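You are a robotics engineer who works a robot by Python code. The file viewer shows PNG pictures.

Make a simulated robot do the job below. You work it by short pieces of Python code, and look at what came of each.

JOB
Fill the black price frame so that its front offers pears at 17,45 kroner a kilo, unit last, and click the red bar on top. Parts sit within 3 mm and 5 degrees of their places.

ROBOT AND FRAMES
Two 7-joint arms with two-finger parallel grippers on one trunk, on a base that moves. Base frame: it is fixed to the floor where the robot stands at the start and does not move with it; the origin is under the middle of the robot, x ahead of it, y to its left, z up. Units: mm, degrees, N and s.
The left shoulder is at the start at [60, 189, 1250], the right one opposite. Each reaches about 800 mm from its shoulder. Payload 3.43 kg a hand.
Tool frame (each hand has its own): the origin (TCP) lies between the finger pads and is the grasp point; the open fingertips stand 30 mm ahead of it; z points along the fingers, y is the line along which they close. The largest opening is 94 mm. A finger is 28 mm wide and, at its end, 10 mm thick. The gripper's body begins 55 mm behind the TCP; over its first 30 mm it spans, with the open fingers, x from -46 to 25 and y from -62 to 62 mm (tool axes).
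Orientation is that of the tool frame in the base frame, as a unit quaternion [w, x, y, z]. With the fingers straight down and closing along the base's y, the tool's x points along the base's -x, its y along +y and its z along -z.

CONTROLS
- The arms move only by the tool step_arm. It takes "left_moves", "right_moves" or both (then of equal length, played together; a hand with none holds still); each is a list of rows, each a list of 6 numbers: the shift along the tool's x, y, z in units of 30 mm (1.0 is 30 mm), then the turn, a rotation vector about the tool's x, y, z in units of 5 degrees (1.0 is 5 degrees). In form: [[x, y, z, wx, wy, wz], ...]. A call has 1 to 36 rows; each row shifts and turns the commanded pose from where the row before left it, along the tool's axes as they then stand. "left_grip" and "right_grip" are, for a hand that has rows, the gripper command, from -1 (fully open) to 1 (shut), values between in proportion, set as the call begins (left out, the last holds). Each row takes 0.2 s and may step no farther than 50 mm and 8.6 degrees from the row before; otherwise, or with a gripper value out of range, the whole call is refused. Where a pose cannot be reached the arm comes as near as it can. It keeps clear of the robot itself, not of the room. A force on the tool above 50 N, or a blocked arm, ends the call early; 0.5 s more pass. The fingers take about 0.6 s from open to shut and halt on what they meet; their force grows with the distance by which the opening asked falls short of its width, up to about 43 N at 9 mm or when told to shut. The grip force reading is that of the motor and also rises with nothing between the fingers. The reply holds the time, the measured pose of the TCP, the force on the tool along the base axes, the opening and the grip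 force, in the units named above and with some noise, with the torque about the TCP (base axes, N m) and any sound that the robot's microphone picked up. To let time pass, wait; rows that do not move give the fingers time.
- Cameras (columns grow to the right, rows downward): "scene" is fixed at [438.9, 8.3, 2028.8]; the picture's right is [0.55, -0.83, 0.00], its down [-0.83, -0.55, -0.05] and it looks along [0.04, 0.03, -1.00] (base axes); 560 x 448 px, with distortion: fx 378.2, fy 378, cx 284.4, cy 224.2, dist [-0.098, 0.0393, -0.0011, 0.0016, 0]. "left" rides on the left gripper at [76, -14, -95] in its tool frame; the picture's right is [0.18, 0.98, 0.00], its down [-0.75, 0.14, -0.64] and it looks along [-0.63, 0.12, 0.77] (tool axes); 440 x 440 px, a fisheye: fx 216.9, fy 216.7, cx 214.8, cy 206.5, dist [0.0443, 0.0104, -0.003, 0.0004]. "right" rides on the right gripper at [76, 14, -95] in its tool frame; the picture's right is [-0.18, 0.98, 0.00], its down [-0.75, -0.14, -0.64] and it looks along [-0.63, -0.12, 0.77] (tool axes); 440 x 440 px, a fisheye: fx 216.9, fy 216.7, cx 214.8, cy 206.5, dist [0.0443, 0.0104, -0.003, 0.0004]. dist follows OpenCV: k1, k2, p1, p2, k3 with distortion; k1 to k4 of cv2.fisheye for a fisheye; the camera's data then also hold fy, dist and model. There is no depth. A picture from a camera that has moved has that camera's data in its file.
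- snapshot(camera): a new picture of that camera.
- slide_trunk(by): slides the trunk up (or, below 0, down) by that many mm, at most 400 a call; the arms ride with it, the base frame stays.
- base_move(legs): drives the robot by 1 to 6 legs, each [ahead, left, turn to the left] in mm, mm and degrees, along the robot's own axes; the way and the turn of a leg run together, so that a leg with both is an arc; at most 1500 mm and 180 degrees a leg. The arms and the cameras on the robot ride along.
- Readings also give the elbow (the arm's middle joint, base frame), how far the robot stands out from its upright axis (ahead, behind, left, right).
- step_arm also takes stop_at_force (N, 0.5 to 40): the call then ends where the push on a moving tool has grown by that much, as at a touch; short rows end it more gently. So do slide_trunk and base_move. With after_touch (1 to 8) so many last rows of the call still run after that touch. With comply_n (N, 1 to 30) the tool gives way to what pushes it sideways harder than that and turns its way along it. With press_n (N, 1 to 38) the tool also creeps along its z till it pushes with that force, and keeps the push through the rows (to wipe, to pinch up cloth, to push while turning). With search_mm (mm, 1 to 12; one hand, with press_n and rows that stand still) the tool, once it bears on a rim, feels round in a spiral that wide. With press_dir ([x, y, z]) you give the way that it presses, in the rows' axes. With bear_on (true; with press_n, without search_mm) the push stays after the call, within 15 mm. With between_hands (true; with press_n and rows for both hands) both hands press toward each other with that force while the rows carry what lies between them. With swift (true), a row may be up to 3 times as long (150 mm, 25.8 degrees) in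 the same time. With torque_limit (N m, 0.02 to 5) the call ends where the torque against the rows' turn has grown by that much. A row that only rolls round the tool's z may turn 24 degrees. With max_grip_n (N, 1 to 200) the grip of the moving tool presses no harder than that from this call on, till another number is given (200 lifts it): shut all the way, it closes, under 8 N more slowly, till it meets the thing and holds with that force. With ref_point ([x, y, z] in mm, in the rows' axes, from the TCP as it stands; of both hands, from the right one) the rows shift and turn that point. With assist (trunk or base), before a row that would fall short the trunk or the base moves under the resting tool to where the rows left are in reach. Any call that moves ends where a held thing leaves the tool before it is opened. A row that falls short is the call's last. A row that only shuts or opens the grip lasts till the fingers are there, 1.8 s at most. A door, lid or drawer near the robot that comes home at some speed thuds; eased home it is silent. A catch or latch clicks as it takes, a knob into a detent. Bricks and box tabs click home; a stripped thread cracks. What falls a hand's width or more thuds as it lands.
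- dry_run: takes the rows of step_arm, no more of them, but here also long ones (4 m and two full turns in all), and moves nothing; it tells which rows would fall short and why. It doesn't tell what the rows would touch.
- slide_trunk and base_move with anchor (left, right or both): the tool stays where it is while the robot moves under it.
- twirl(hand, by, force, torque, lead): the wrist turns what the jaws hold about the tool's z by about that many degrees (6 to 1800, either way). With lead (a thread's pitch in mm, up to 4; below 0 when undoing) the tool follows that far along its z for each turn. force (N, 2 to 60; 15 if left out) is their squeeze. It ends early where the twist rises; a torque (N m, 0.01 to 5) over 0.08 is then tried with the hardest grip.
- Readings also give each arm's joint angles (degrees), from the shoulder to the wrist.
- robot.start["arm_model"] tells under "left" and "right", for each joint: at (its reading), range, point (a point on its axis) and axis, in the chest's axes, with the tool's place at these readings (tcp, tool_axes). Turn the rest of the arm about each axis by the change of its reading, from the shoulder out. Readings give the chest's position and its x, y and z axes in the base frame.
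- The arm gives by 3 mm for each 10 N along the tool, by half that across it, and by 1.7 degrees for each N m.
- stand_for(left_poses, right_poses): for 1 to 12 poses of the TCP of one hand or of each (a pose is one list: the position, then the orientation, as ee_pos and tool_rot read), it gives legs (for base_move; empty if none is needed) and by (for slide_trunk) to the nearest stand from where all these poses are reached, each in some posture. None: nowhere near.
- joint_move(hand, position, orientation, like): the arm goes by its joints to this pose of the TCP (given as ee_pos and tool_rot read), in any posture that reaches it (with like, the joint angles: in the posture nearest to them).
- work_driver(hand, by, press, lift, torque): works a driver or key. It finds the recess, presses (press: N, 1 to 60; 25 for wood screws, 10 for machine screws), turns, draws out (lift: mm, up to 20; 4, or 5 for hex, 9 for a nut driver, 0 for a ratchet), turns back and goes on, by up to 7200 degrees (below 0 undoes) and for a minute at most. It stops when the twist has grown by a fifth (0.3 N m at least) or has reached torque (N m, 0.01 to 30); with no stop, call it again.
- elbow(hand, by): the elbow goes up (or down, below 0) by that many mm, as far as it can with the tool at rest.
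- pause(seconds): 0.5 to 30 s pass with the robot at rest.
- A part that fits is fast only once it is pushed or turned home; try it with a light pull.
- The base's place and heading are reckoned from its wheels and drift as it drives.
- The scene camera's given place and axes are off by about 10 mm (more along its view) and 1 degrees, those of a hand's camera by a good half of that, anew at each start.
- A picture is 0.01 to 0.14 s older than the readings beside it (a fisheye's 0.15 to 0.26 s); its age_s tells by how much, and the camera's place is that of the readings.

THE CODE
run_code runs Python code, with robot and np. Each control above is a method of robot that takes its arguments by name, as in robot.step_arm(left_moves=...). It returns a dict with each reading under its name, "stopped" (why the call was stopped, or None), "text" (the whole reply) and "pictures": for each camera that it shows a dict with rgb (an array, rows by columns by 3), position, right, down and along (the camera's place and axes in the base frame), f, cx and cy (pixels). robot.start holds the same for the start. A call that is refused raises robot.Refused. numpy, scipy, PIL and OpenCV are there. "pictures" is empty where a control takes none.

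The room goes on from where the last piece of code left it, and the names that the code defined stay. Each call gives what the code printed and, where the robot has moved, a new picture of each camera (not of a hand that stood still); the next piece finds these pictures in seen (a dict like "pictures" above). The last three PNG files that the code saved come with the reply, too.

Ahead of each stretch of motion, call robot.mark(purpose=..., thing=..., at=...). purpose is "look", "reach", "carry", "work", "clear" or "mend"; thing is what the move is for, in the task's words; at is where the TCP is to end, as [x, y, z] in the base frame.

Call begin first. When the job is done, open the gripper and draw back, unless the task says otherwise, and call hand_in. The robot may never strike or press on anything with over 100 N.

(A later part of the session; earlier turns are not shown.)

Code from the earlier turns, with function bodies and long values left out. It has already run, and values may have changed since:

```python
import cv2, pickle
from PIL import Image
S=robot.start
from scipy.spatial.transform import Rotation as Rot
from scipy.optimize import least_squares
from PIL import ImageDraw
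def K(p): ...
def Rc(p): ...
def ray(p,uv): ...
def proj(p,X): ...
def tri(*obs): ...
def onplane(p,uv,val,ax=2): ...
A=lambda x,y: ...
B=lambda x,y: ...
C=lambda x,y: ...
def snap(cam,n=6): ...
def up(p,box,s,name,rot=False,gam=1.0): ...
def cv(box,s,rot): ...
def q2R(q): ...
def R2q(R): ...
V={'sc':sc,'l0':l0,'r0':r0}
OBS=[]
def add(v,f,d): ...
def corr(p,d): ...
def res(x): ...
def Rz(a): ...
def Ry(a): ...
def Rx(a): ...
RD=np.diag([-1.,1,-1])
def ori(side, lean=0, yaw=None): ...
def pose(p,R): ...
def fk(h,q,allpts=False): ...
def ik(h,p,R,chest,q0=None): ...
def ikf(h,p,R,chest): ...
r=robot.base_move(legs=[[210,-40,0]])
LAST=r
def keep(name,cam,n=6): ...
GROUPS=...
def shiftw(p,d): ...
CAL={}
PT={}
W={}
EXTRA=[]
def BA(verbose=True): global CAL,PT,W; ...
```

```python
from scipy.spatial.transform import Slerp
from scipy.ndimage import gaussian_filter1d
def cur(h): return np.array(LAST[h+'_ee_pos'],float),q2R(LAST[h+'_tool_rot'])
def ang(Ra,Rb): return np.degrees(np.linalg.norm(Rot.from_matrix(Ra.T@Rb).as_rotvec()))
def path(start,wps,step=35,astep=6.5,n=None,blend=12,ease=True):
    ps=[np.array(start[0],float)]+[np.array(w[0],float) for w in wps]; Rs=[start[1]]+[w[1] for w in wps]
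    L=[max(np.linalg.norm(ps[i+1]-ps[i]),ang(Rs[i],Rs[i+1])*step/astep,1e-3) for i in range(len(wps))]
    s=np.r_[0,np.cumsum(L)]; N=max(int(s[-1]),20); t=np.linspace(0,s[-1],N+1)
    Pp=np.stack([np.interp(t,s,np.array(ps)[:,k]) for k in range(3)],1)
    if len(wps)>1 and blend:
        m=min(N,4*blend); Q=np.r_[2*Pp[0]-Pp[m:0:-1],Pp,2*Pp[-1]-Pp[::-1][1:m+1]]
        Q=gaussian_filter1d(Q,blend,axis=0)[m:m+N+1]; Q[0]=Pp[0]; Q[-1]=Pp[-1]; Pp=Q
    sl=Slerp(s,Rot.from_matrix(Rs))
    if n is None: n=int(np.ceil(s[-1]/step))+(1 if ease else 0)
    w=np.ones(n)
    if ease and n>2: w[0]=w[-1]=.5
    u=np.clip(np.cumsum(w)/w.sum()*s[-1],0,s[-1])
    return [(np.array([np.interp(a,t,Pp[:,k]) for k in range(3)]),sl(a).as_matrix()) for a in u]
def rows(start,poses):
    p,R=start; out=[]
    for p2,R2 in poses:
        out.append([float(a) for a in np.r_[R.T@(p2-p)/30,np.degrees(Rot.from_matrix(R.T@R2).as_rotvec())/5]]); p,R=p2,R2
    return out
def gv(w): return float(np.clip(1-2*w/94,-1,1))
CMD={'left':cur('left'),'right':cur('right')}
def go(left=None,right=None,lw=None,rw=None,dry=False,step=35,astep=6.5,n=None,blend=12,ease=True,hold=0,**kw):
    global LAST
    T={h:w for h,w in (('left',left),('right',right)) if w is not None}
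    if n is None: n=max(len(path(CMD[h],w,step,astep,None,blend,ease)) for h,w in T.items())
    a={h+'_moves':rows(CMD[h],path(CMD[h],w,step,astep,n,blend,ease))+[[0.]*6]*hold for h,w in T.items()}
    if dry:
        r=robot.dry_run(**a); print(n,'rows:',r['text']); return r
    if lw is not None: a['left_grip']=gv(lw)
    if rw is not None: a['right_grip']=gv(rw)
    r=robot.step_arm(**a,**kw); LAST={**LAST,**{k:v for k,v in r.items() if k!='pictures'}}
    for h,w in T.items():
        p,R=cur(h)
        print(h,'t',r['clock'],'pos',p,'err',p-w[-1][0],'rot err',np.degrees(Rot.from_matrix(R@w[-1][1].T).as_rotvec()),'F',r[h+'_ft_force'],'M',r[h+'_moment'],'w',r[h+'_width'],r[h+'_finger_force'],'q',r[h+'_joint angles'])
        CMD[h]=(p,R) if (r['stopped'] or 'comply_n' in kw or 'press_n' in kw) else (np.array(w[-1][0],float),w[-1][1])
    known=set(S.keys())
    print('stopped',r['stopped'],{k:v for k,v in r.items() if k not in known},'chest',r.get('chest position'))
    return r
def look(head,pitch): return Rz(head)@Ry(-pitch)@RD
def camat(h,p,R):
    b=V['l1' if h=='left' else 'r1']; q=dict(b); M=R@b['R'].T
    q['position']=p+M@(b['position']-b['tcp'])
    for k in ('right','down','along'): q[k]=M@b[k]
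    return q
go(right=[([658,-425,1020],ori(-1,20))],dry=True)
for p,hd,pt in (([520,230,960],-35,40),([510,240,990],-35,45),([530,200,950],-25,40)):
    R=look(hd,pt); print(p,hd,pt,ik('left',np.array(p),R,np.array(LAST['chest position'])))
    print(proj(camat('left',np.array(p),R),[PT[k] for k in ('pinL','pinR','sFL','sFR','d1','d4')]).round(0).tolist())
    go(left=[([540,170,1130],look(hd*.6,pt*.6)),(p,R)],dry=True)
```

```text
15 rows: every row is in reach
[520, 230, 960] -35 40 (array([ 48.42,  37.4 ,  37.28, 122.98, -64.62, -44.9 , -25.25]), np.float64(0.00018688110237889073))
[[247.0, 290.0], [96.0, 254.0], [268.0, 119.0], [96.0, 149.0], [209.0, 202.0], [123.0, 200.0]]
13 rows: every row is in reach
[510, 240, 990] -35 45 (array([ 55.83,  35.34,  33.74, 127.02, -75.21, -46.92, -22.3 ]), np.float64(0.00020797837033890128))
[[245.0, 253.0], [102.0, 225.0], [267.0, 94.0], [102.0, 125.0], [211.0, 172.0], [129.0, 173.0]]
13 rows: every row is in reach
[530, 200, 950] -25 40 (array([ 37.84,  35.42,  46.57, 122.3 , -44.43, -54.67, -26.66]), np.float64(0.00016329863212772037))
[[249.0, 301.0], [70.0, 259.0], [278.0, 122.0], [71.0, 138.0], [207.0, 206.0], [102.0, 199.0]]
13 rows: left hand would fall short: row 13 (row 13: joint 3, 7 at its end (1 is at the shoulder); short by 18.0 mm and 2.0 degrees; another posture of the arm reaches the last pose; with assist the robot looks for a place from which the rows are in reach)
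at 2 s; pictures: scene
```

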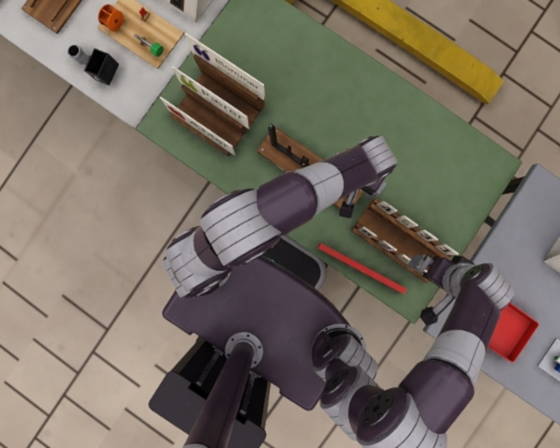

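```python
for p,hd,pt in (([520,230,1030],-45,55),([520,220,1000],-45,62),([520,210,1000],-40,62),([520,190,1000],-45,65)):
    R=look(hd,pt); print(p,hd,pt,ik('left',np.array(p),R,np.array(LAST['chest position'])), camat('left',np.array(p),R)['position'])
    print(proj(camat('left',np.array(p),R),[PT[k] for k in ('pinL','pinR','sFL','sFR','d1','d4')]).round(0).tolist())
    go(left=[([545,150,1130],look(hd*.65,pt*.65)),(p,R)],dry=True)
    go(left=[([545,150,1130],look(hd*.65,pt*.65)),(p,R),([560,330,1070],look(-70,30)),([668,429,1050],ori(1)),([668,429,970],ori(1))],dry=True,step=45,astep=8)
```

```text
[520, 230, 1030] -45 55 (array([ 57.3 ,  34.78,  28.99, 125.76, -95.49, -53.46, -11.6 ]), np.float64(0.0002148490018564051)) [ 423.66  305.88 1021.32]
[[277.0, 207.0], [136.0, 183.0], [300.0, 37.0], [134.0, 85.0], [243.0, 122.0], [161.0, 129.0]]
12 rows: every row is in reach
21 rows: every row is in reach
[520, 220, 1000] -45 62 (array([ 59.13,  43.02,  34.84, 117.59, -95.5 , -59.28, -17.47]), np.float64(0.00019895301271800027)) [425.05 294.49 976.54]
[[282.0, 223.0], [139.0, 179.0], [317.0, 40.0], [134.0, 76.0], [250.0, 129.0], [164.0, 126.0]]
13 rows: left hand would fall short: row 12, 13 (row 12: joint 6, 7 at its end (1 is at the shoulder); short by 23.0 mm and 6.0 degrees; another posture of the arm reaches the last pose; with assist the robot looks for a place from which the rows are in reach)
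23 rows: left hand would fall short: row 10 (row 10: joint 6, 7 at its end (1 is at the shoulder); short by 22.0 mm and 5.0 degrees; another posture of the arm reaches the last pose; with assist the robot looks for a place from which the rows are in reach)
[520, 210, 1000] -40 62 (array([ 58.59,  41.66,  38.46, 119.84, -87.6 , -60.84, -22.72]), np.float64(0.00019572499865911033)) [418.92 275.93 976.54]
[[280.0, 222.0], [128.0, 179.0], [318.0, 41.0], [122.0, 72.0], [247.0, 128.0], [154.0, 124.0]]
13 rows: left hand would fall short: row 12, 13 (row 12: joint 6, 7 at its end (1 is at the shoulder); short by 22.0 mm and 5.0 degrees; another posture of the arm reaches the last pose; with assist the robot looks for a place from which the rows are in reach)
23 rows: left hand would fall short: row 10 (row 10: joint 6, 7 at its end (1 is at the shoulder); short by 30.0 mm and 7.0 degrees; another posture of the arm reaches the last pose; with assist the robot looks for a place from which the rows are in reach)
[520, 190, 1000] -45 65 (array([ 56.17,  43.52,  39.05, 118.16, -90.92, -62.72, -22.99]), np.float64(0.0001921860050950907)) [426.04 263.51 970.3 ]
[[306.0, 226.0], [148.0, 174.0], [353.0, 33.0], [142.0, 64.0], [274.0, 125.0], [176.0, 118.0]]
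14 rows: left hand would fall short: row 13, 14 (row 13: joint 6, 7 at its end (1 is at the shoulder); short by 30.0 mm and 8.0 degrees; another posture of the arm reaches the last pose; with assist the robot looks for a place from which the rows are in reach)
23 rows: left hand would fall short: row 10 (row 10: joint 6, 7 at its end (1 is at the shoulder); short by 30.0 mm and 8.0 degrees; another posture of the arm reaches the last pose; with assist the robot looks for a place from which the rows are in reach)
at 2 s; pictures: scene
```

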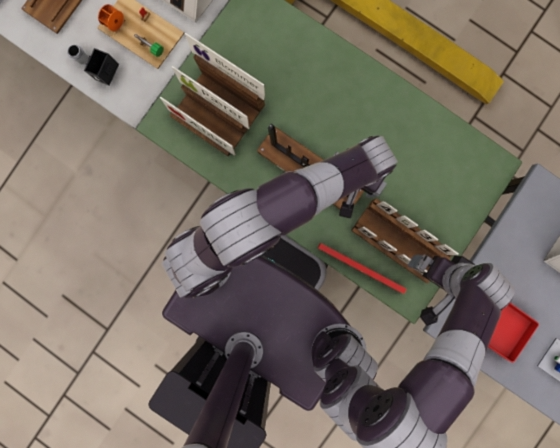

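```python
LWAIT=(np.array([525,215,1035.]),look(-42,42))
robot.mark(purpose='reach',thing='digit 1',at=[658,-425,1020])
r=go(left=[([550,150,1135],look(-28,28)),LWAIT],right=[([658,-425,1020],ori(-1,20))],rw=36)
keep('l2','left'); keep('r2','right')
up(V['l2'],(60,40,330,250),5.5,'a.png',True,0.7)
up(V['r2'],(80,0,360,250),5,'b.png',True,0.8)
```

```text
left t 6.5 pos [ 525.7  216.6 1035.6] err [0.7 1.6 0.6] rot err [-0.01  0.09 -0.06] F [-0.4, 1.3, -0.6] M [0.0, -0.01, 0.02] w 93.9 0.1 q [47.3, -5.1, 66.4, 109.4, 80.7, 42.8, -166.3]
right t 6.5 pos [ 658.7 -425.1 1022.1] err [ 0.7 -0.1  2.1] rot err [-0.05  0.04 -0.14] F [-0.1, 1.0, 0.5] M [-0.03, -0.02, 0.0] w 36.0 0.1 q [34.5, 48.5, 8.7, 84.9, 21.8, 50.9, -137.8]
stopped None {"left joints allow a turn about the tool's z of": [10.0, -360.0], "right joints allow a turn about the tool's z of": [310.0, -30.0]} chest [214.7, -40.7, 1246.3]
at 7 s; pictures: scene, right, left, a.png, b.png
```

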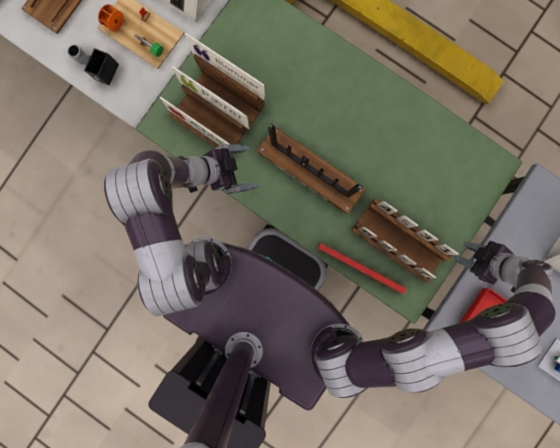

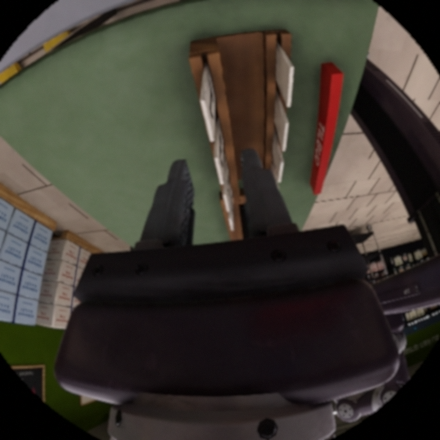

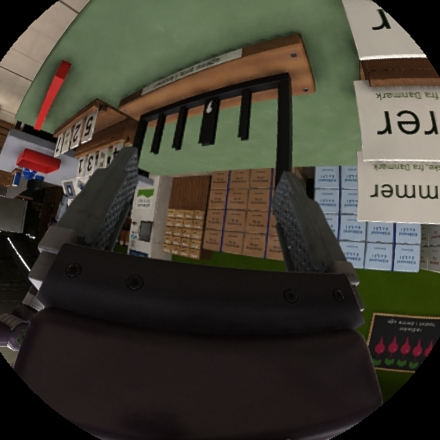

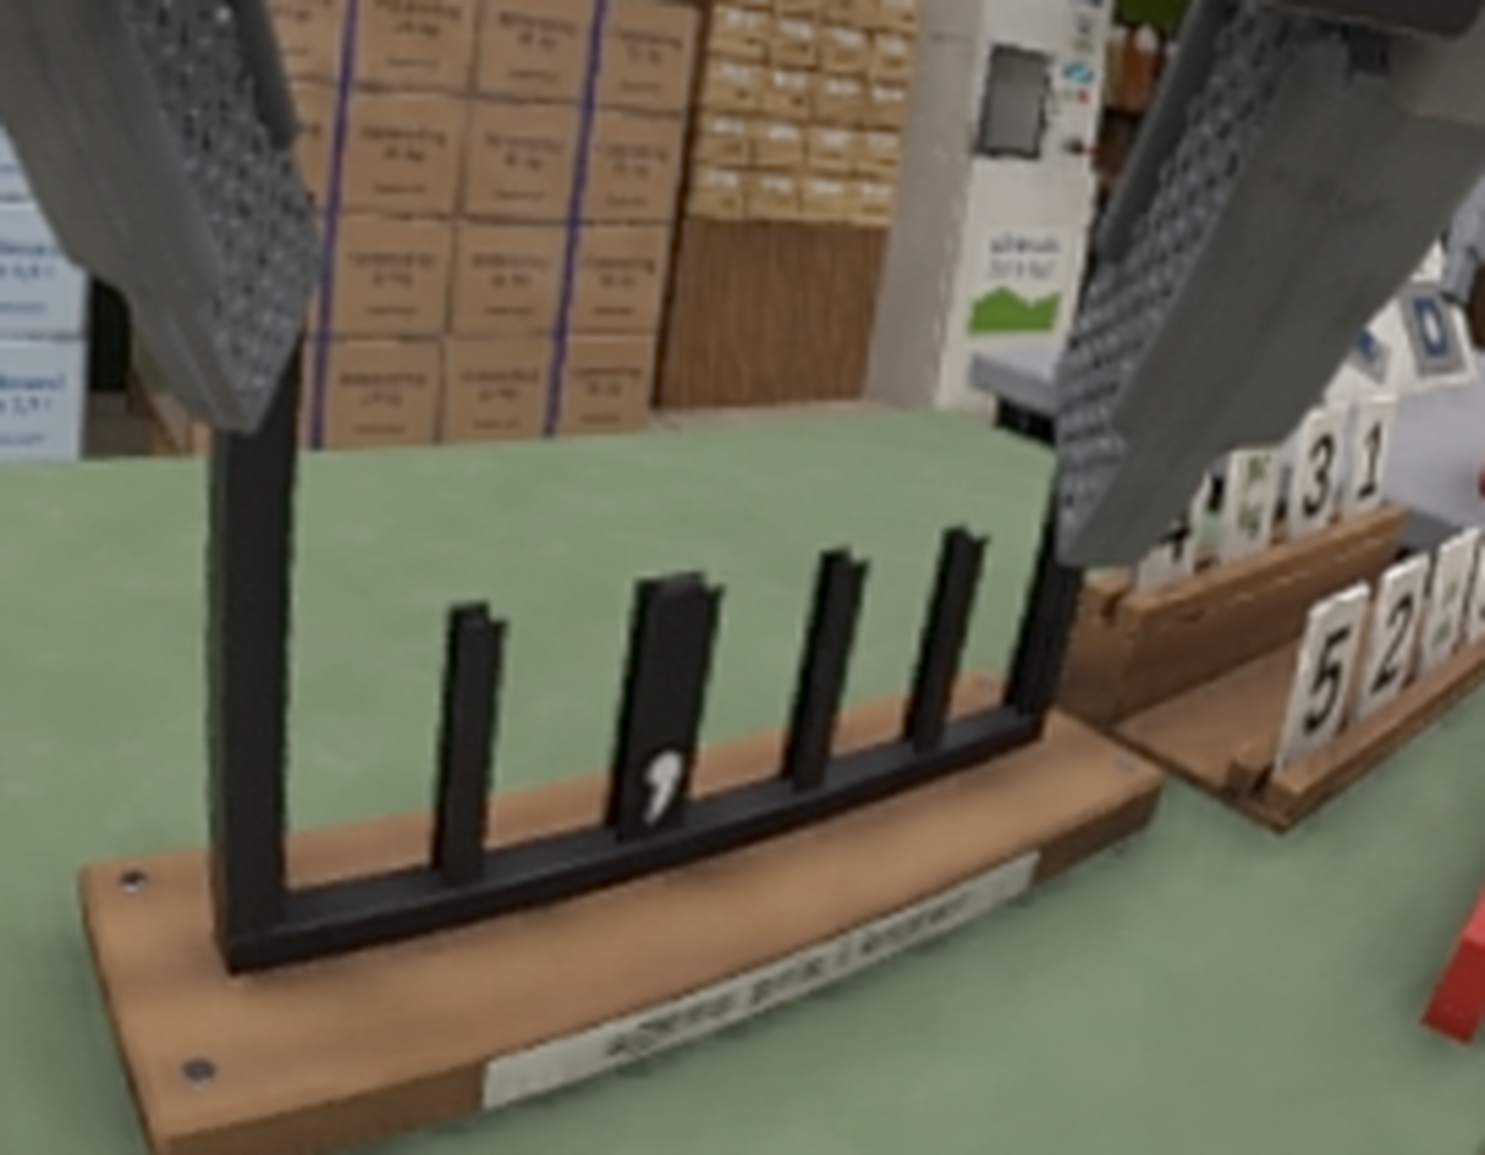

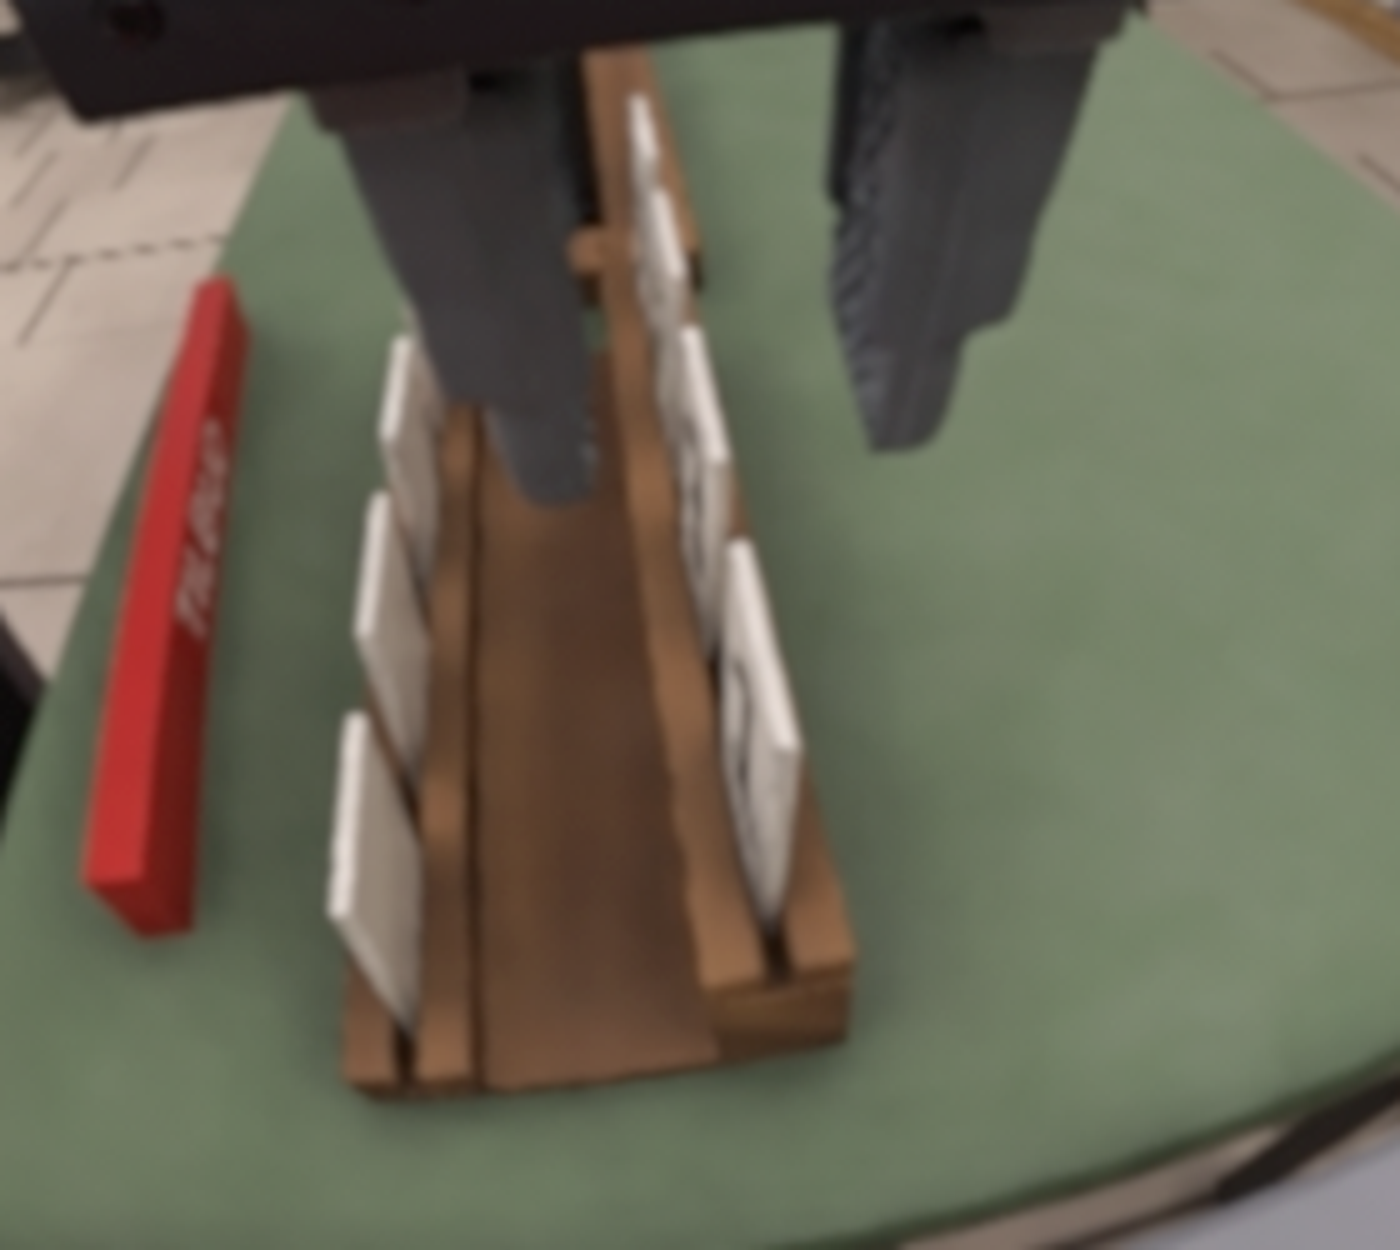

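```python
add('l2',cv((60,40,330,250),5.5,1),{'sBL':(133,882),'sFL':(199,1072),'sFR':(1123,763),'sBR':(986,684),'comma':(661,784),'5L':(1312,603),'5R':(1366,585),'2L':(1383,573),'2R':(1426,554),'1R':(1395,396),'fFL':(230,974),'fFR':(1043,738)})
add('r2',cv((80,0,360,250),5,1),{'1R':(791,745),'1L':(739,541),'3R':(718,459),'3L':(691,328),'kL':(661,191),'4L':(638,95),'7R':(339,911),'7L':(356,713),'sR':(364,634),'sL':(379,494),'2R':(388,437),'2L':(402,338),'barR':(112,881),'barL':(215,280),'rB':(700,987),'rF':(345,1082)})
add('l1',cv((5,0,215,130),7,1),{'rB':(1308,285),'rF':(1242,578)})
add('l0',cv((15,85,175,205),9,1),{'rB':(1266,340),'rF':(1248,668)})
add('l1',cv((165,60,385,195),7,1),{'fFR':(1360,708),'fFL':(452,462)})
add('l0',cv((135,145,295,250),9,1),{'fFR':(1177,660)})
BA()
```

```text
cost 93.95715368065622 264
[[-0.42  2.49 -1.66 -0.59 -0.87  1.27]
 [ 5.23  0.    5.66 -0.36 -0.28  0.44]
 [-1.94  1.82 -1.55 -0.27  0.83 -0.24]]
sd [[4.44 4.6  5.23 0.24 0.23 0.24]
 [1.36 1.79 2.16 0.13 0.17 0.17]
 [1.3  1.66 2.28 0.12 0.19 0.18]]
odo [0.74 0.78 0.02]
l0 rms 0.31 [-0.07 -0.    0.    0.04  0.01  0.  ] [('pinR', array([-0.6,  1.6]))]
l1 rms 0.26 [ 0.15 -0.01  0.01 -0.01 -0.02  0.04] []
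l2 rms 0.31 [-0.05  0.02  0.   -0.04  0.   -0.03] [('5L', array([-0.2, -1.1]))]
r0 rms 0.27 [ 0.07 -0.07  0.05  0.02  0.03  0.  ] []
r1 rms 0.29 [-0.07  0.11 -0.05 -0.01 -0.04  0.04] []
r2 rms 0.22 [-0.01 -0.03 -0.01 -0.02  0.03 -0.05] []
sc rms 0.23 [-0.    0.   -0.   -0.01 -0.01  0.01] []
1L [ 662.14 -383.08  929.78] [0.93 1.04 1.59]
1R [ 660.15 -431.87  929.86] [1.06 1.21 1.59]
2L [ 580.21 -231.51  888.39] [0.76 0.78 1.52]
2R [ 577.76 -281.77  888.3 ] [0.79 0.86 1.52]
3L [ 665.75 -309.62  929.82] [0.8  0.85 1.6 ]
3R [ 663.28 -358.95  929.84] [0.89 0.96 1.6 ]
4L [ 672.51 -162.4   929.95] [0.79 0.84 1.61]
4R [ 670.76 -212.18  929.75] [0.8  0.73 1.6 ]
5L [ 583.83 -158.    888.48] [0.79 0.78 1.53]
5R [ 581.6  -208.45  888.29] [0.77 0.86 1.52]
7L [ 573.17 -378.16  888.38] [0.98 1.11 1.52]
7R [ 570.62 -427.56  888.47] [1.11 1.28 1.52]
AL [589.76 580.33 908.78] [3.25 3.7  2.35]
AR [578.56 306.93 908.85] [2.29 2.41 2.34]
ARb [570.99 309.38 805.38] [2.26 2.59 2.8 ]
PL [678.81 576.53 962.55] [3.21 3.73 2.41]
PR [666.91 301.05 962.47] [2.11 2.55 2.4 ]
PRb [659.64 303.66 858.45] [2.17 2.55 2.52]
barL [466.61 -80.74 835.87] [1.17 1.09 1.55]
barR [ 488.22 -387.49  836.04] [1.17 1.32 1.53]
comma [654.03  98.5  861.24] [1.23 1.37 1.49]
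d1 [659.81 154.8  924.37] [1.59 1.69 1.88]
d2 [657.8   96.73 924.41] [1.41 1.46 1.88]
d3 [654.69  37.84 924.36] [1.31 1.27 1.88]
d4 [652.21 -15.23 924.36] [1.17 1.12 1.88]
fFL [660.43 220.34 826.91] [1.97 1.77 1.63]
fFR [643.79 -78.24 828.99] [0.97 1.05 1.64]
kL [ 669.47 -236.04  929.81] [0.75 0.81 1.61]
kR [ 667.32 -285.99  929.73] [0.86 0.83 1.6 ]
pinL [ 665.04  217.22 1028.38] [1.82 2.18 2.03]
pinR [ 650.88  -73.25 1028.23] [1.04 0.98 2.01]
rB [ 637.36 -444.14  862.74] [1.17 1.32 1.65]
rF [ 549.64 -440.21  821.49] [1.25 1.41 1.61]
sBL [702.29 234.87 828.17] [1.88 1.84 1.35]
sBR [686.29 -95.49 828.18] [0.89 0.89 1.35]
sFL [630.16 238.23 828.23] [1.77 1.75 1.34]
sFR [614.84 -91.81 828.23] [0.86 0.88 1.35]
sL [ 576.33 -304.93  888.35] [0.83 0.93 1.53]
sR [ 574.19 -354.84  888.28] [0.93 1.02 1.53]
tFL [473.91 653.49 793.  ] [3.73 4.76 3.94]
at 7 s; pictures: none, as the robot has not moved
```

```python
FO=np.array([658.2,71.7,0]); FY=-2.75
def F(u,v,z): return FO+Rz(FY)@np.array([u,v,z],float)
def Fi(p): return (np.array(p)-FO)@Rz(FY)
def ortho(p,O,ea,eb,ra,rb,s,name=None,gam=.6,grid=10):
    # picture's columns run ra[0]->ra[1], rows rb[0]->rb[1]
    na=int(abs(ra[1]-ra[0])*s); nb=int(abs(rb[1]-rb[0])*s)
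    a=ra[0]+(np.arange(na)+.5)/s*np.sign(ra[1]-ra[0]); b=rb[0]+(np.arange(nb)+.5)/s*np.sign(rb[1]-rb[0])
    X=O+a[None,:,None]*ea+b[:,None,None]*eb; uv=proj(p,X).astype(np.float32)
    im=cv2.remap((255*(p['rgb']/255.)**gam).astype(np.uint8),uv[...,0],uv[...,1],cv2.INTER_CUBIC)
    im=Image.fromarray(im); d=ImageDraw.Draw(im,'RGBA')
    if grid:
        for t in np.arange(np.ceil(min(ra)/grid)*grid,max(ra),grid):
            x=abs(t-ra[0])*s; d.line([(x,0),(x,nb)],fill=(0,255,255,70)); d.text((x+2,2),'%d'%t,fill=(255,255,0))
        for t in np.arange(np.ceil(min(rb)/grid)*grid,max(rb),grid):
            y=abs(t-rb[0])*s; d.line([(0,y),(na,y)],fill=(0,255,255,70)); d.text((2,y+1),'%d'%t,fill=(255,255,0))
    if name: im.save(name)
    return im
def stack(ims,name,vert=True):
    w=max(i.width for i in ims) if vert else sum(i.width for i in ims); h=sum(i.height for i in ims) if vert else max(i.height for i in ims)
    o=Image.new('RGB',(w,h)); k=0
    for i in ims: o.paste(i,(0,k) if vert else (k,0)); k+=i.height if vert else i.width
    o.save(name)
EU,EV,EZ=Rz(FY).T
ortho(W['l2'],F(-6,0,0),EV,EZ,(165,-165),(990,815),5,'a.png',.45)
stack([ortho(W['l1'],F(0,0,924),EV,EU,(165,-165),(30,-30),5,None,.45),ortho(W['l1'],F(0,0,1020),EV,EU,(165,-165),(30,-30),5,None,.45),ortho(W['l1'],F(0,0,836),EV,EU,(165,-165),(30,-30),5,None,.45),ortho(W['l2'],F(0,0,836),EV,EU,(165,-165),(30,-30),5,None,.45)],'b.png')
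RO=(PT['1L']+PT['1R'])/2*[1,1,0]
stack([ortho(W['r2'],RO-EV*35.5,EU,EZ,(-120,30),(880,780),8,None,.6),ortho(W['r2'],RO-EV*25,EU,EZ,(-120,30),(940,840),8,None,.8)],'c.png')
for k in ('d1','d2','d3','d4','pinL','pinR','comma','fFL','fFR','sFL','sFR','sBL','sBR'): print(k,Fi(PT[k]))
```

```text
d1 [ -2.38  83.08 924.37]
d2 [ -1.6   24.99 924.41]
d3 [ -1.88 -33.99 924.36]
d4 [ -1.81 -87.12 924.36]
pinL [  -0.15  145.68 1028.38]
pinR [  -0.36 -145.13 1028.23]
comma [ -5.45  26.57 861.24]
fFL [ -4.9  148.58 826.91]
fFR [  -7.2  -150.46  828.99]
sFL [-36.   165.   828.23]
sFR [ -35.46 -165.41  828.23]
sBL [ 36.21 165.1  828.17]
sBR [  36.08 -165.65  828.18]
at 7 s; pictures: a.png, b.png, c.png
```

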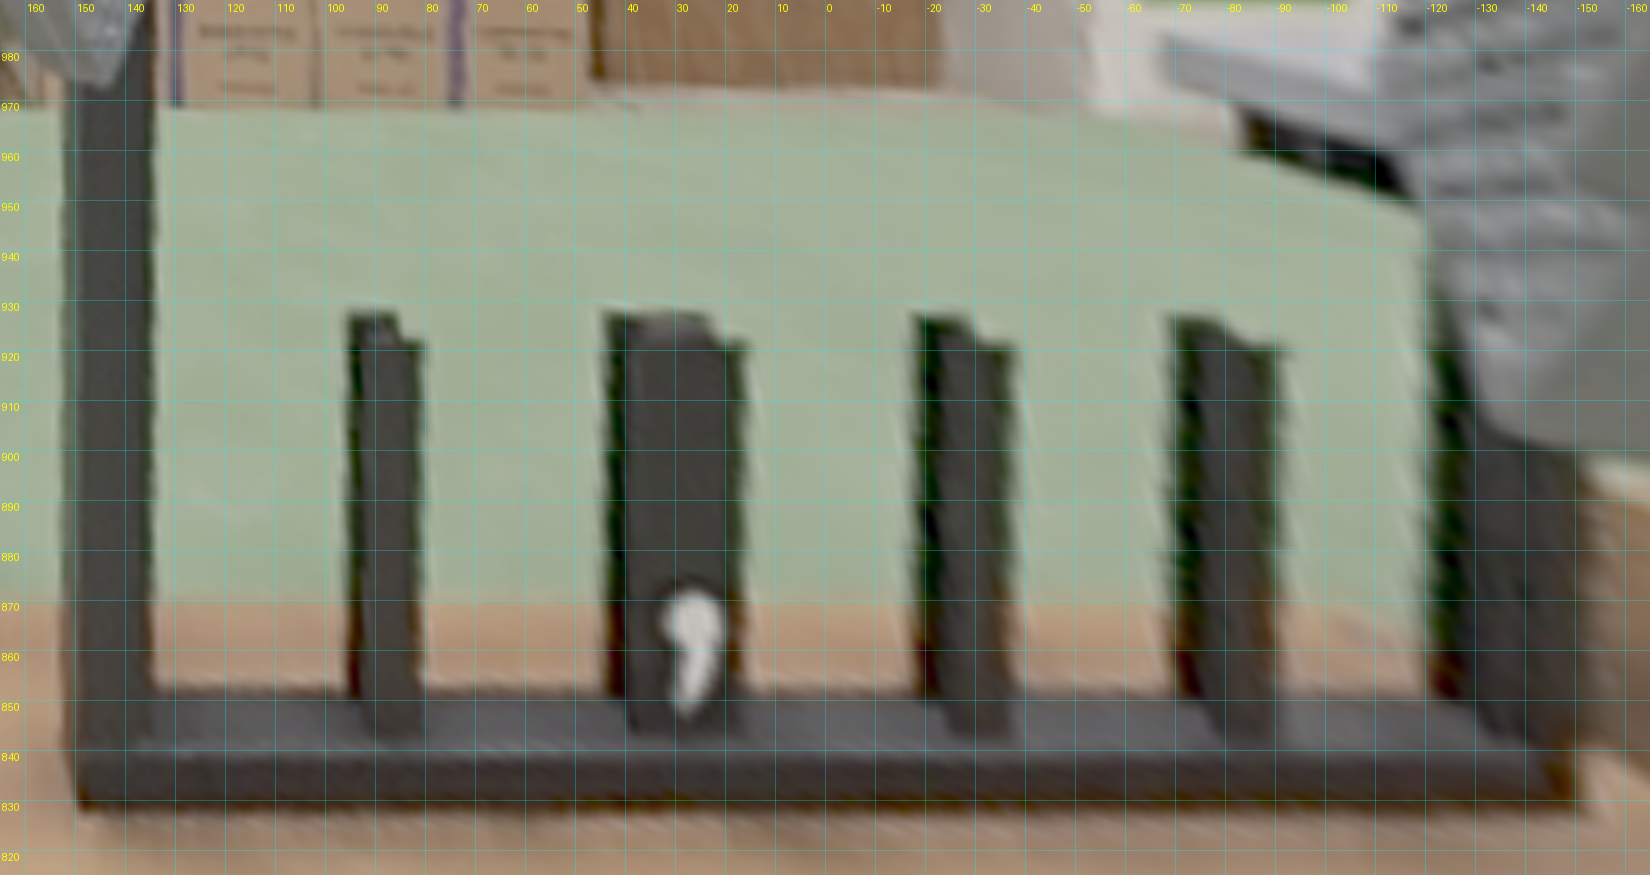

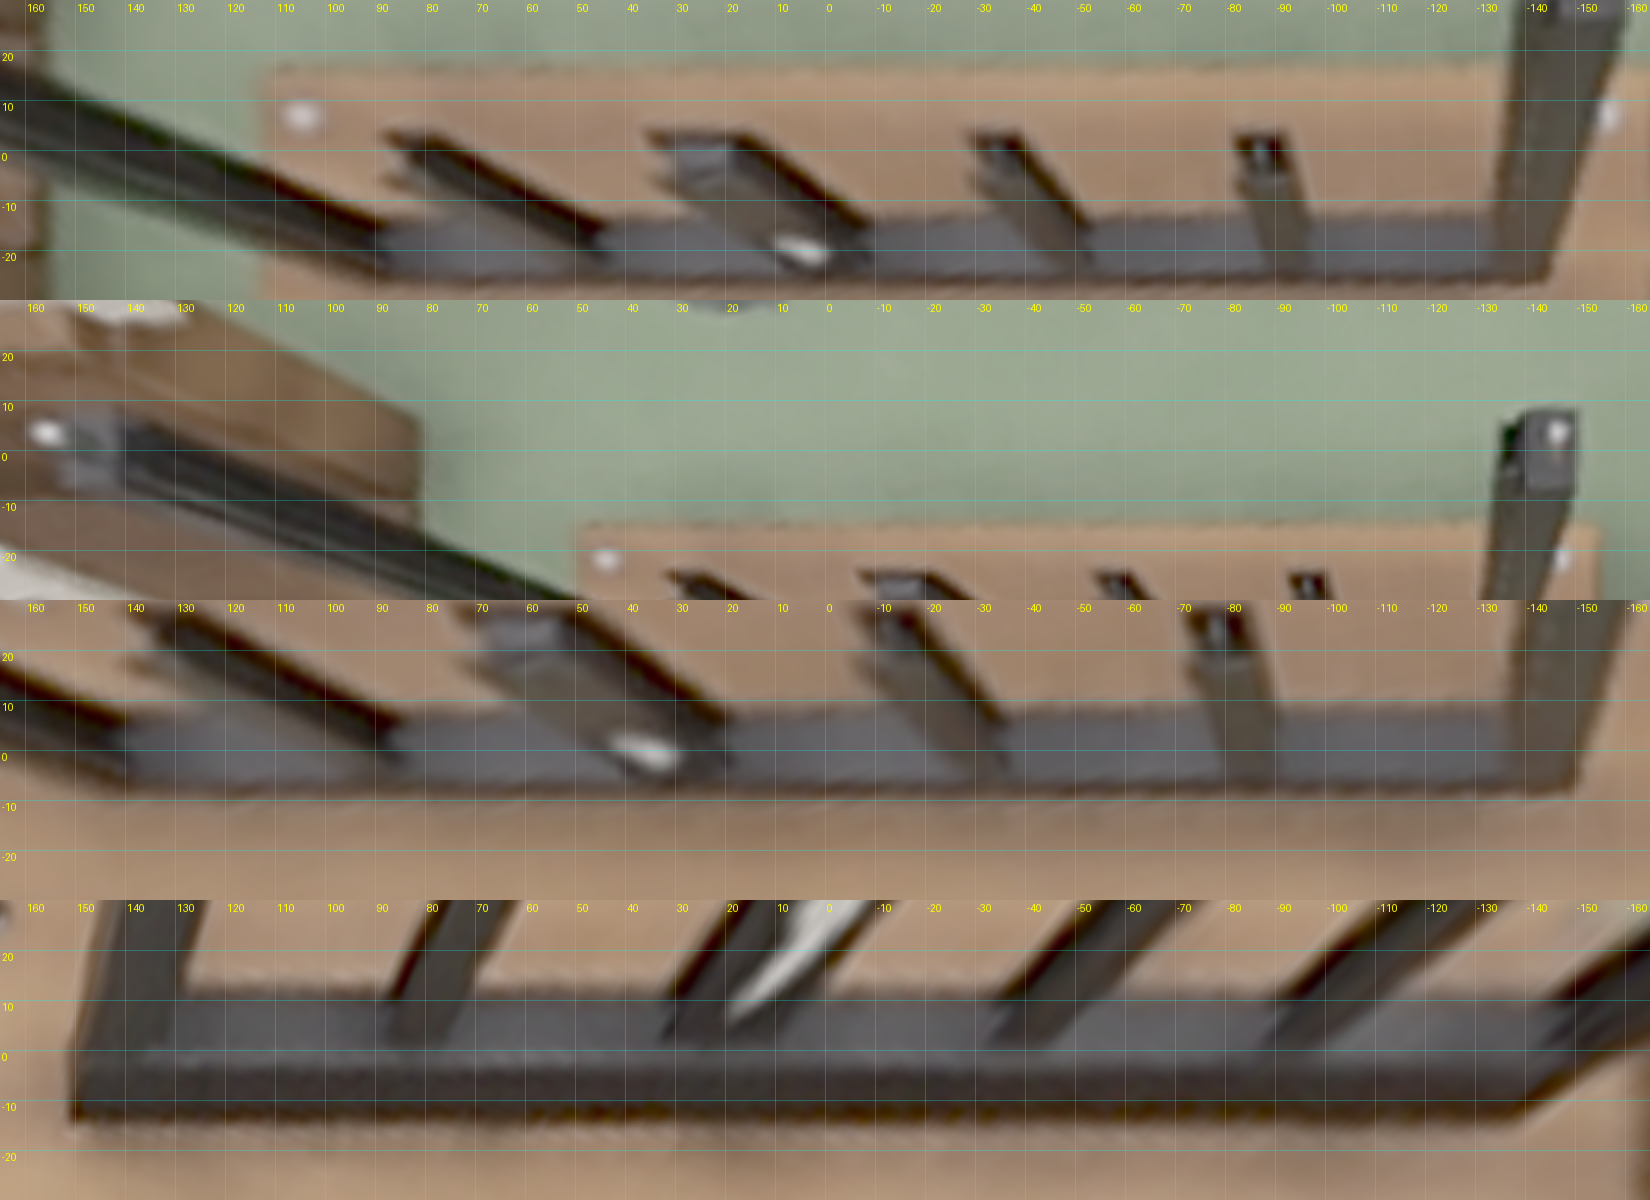

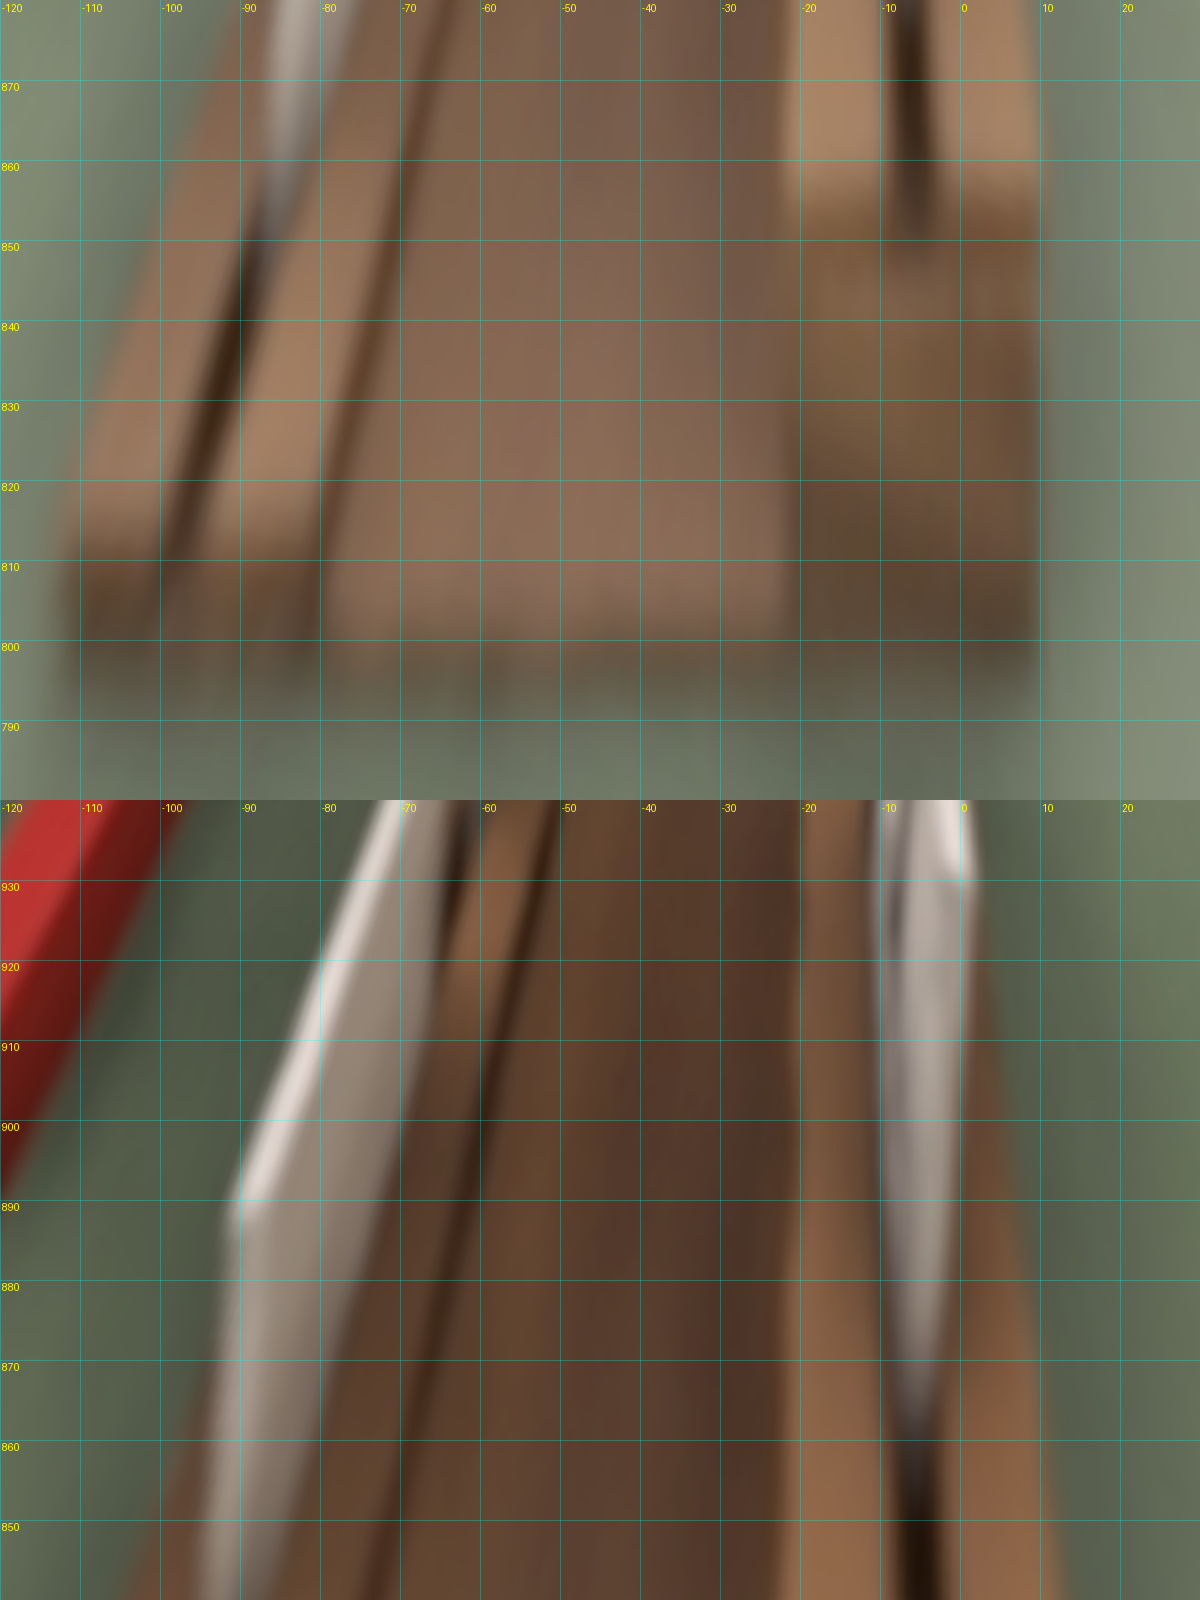

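```python
for v,h in (('l0','left'),('r0','right')): V[v]['tcp']=np.array(S[h+'_ee_pos']); V[v]['R']=q2R(S[h+'_tool_rot'])
for v in ('l0','l1','l2','r0','r1','r2'):
    p=V[v]; print(v,p['R'].T@(p['position']-p['tcp']),np.degrees(Rot.from_matrix(p['R'].T@Rc(p)).as_rotvec()))
for h in ('left','right'):
    P,R=fk(h,LAST[h+'_joint angles']); Cx=np.array(LAST['chest axes']).T
    print(h,Cx@P+LAST['chest position'],LAST[h+'_ee_pos'])
# fingers in the tool frame
p=W['r2']; t=V['r2']['tcp']; R=V['r2']['R']
stack([ortho(p,t-R[:,1]*18,R[:,0],R[:,2],(-40,40),(-50,50),7,None,.5),ortho(W['r1'],V['r1']['tcp']-V['r1']['R'][:,1]*47,V['r1']['R'][:,0],V['r1']['R'][:,2],(-40,40),(-50,50),7,None,.5),ortho(W['r1'],V['r1']['tcp']+V['r1']['R'][:,1]*47,V['r1']['R'][:,0],V['r1']['R'][:,2],(-40,40),(-50,50),7,None,.5)],'a.png',False)
stack([ortho(W['l1'],V['l1']['tcp']+V['l1']['R'][:,1]*47*s,V['l1']['R'][:,0],V['l1']['R'][:,2],(-40,40),(-50,50),7,None,.5) for s in (1,-1)],'b.png',False)
```

```text
l0 [ 76.89 -14.1  -95.65] [-33.33 -27.72  75.96]
l1 [ 76.96 -14.46 -94.78] [-33.22 -27.67  75.9 ]
l2 [ 76.43 -14.71 -95.41] [-33.31 -27.65  75.98]
r0 [ 77.59  15.71 -95.98] [-29.16 -34.85  96.1 ]
r1 [ 77.13  15.45 -97.45] [-29.02 -34.81  96.1 ]
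r2 [ 75.66  16.84 -96.81] [-28.81 -35.01  96.11]
left [ 525.59  217.77 1037.25] [525.7, 216.6, 1035.6]
right [ 658.13 -423.53 1023.91] [658.7, -425.1, 1022.1]
at 7 s; pictures: a.png, b.png
```

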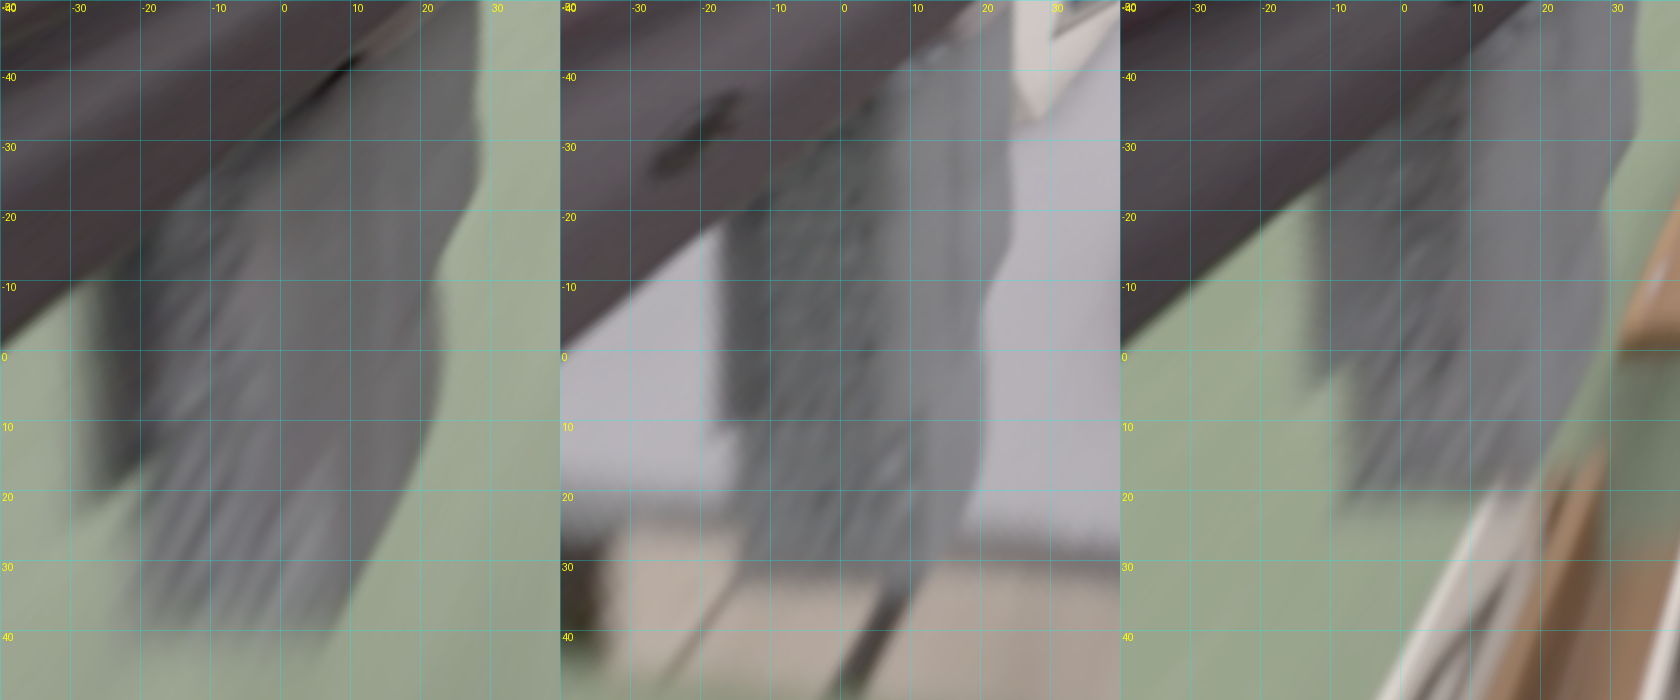

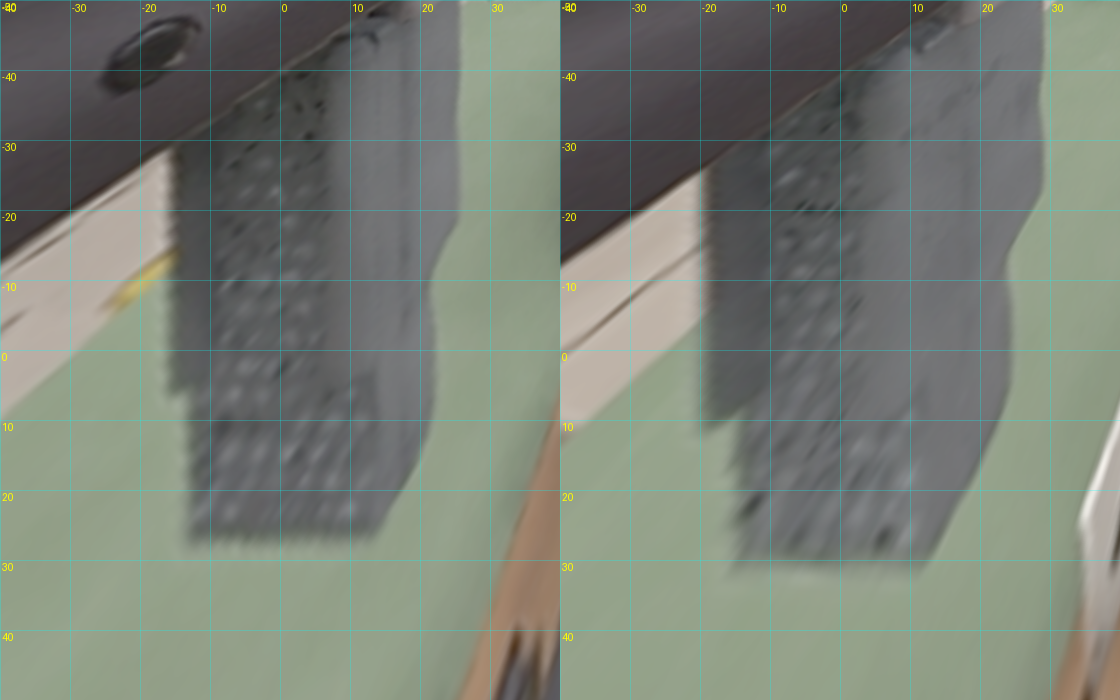

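```python
def crop(p,box,s,gam=.6,pts=None,lines=None,rot=False):
    a=(255*(p['rgb']/255.)**gam).astype(np.uint8)
    im=Image.fromarray(a).crop(box); im=im.resize((int(im.width*s),int(im.height*s)),Image.BICUBIC)
    if rot: im=im.rotate(180)
    d=ImageDraw.Draw(im,'RGBA')
    f=(lambda uv:((box[2]-uv[0]-.5)*s,(box[3]-uv[1]-.5)*s)) if rot else (lambda uv:((uv[0]+.5-box[0])*s,(uv[1]+.5-box[1])*s))
    if pts is not None:
        for X in pts:
            x,y=f(proj(p,X)); d.ellipse([x-3,y-3,x+3,y+3],outline=(255,0,0))
    if lines is not None:
        for L in lines:
            col=L[2] if len(L)>2 else (0,255,255,200)
            d.line([f(u) for u in proj(p,np.linspace(L[0],L[1],12))],fill=col)
    return im
def tips(v): 
    p=V[v]; w=p.get('w',94); return [p['tcp']+p['R']@np.array([x,y*w/2,29]) for x in (13.5,-13.5) for y in (-1,1)]
stack([crop(W['r1'],(115,150,175,220),12,pts=tips('r1')),crop(W['r1'],(265,135,325,205),12,pts=tips('r1'))],'a.png',False)
stack([crop(W['r2'],(155,135,275,215),12,pts=tips('r2'))],'b.png',False)
stack([crop(W['l1'],(100,135,160,205),12,pts=tips('l1')),crop(W['l1'],(255,160,315,230),12,pts=tips('l1'))],'c.png',False)
```

```text
at 7 s; pictures: a.png, b.png, c.png
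```

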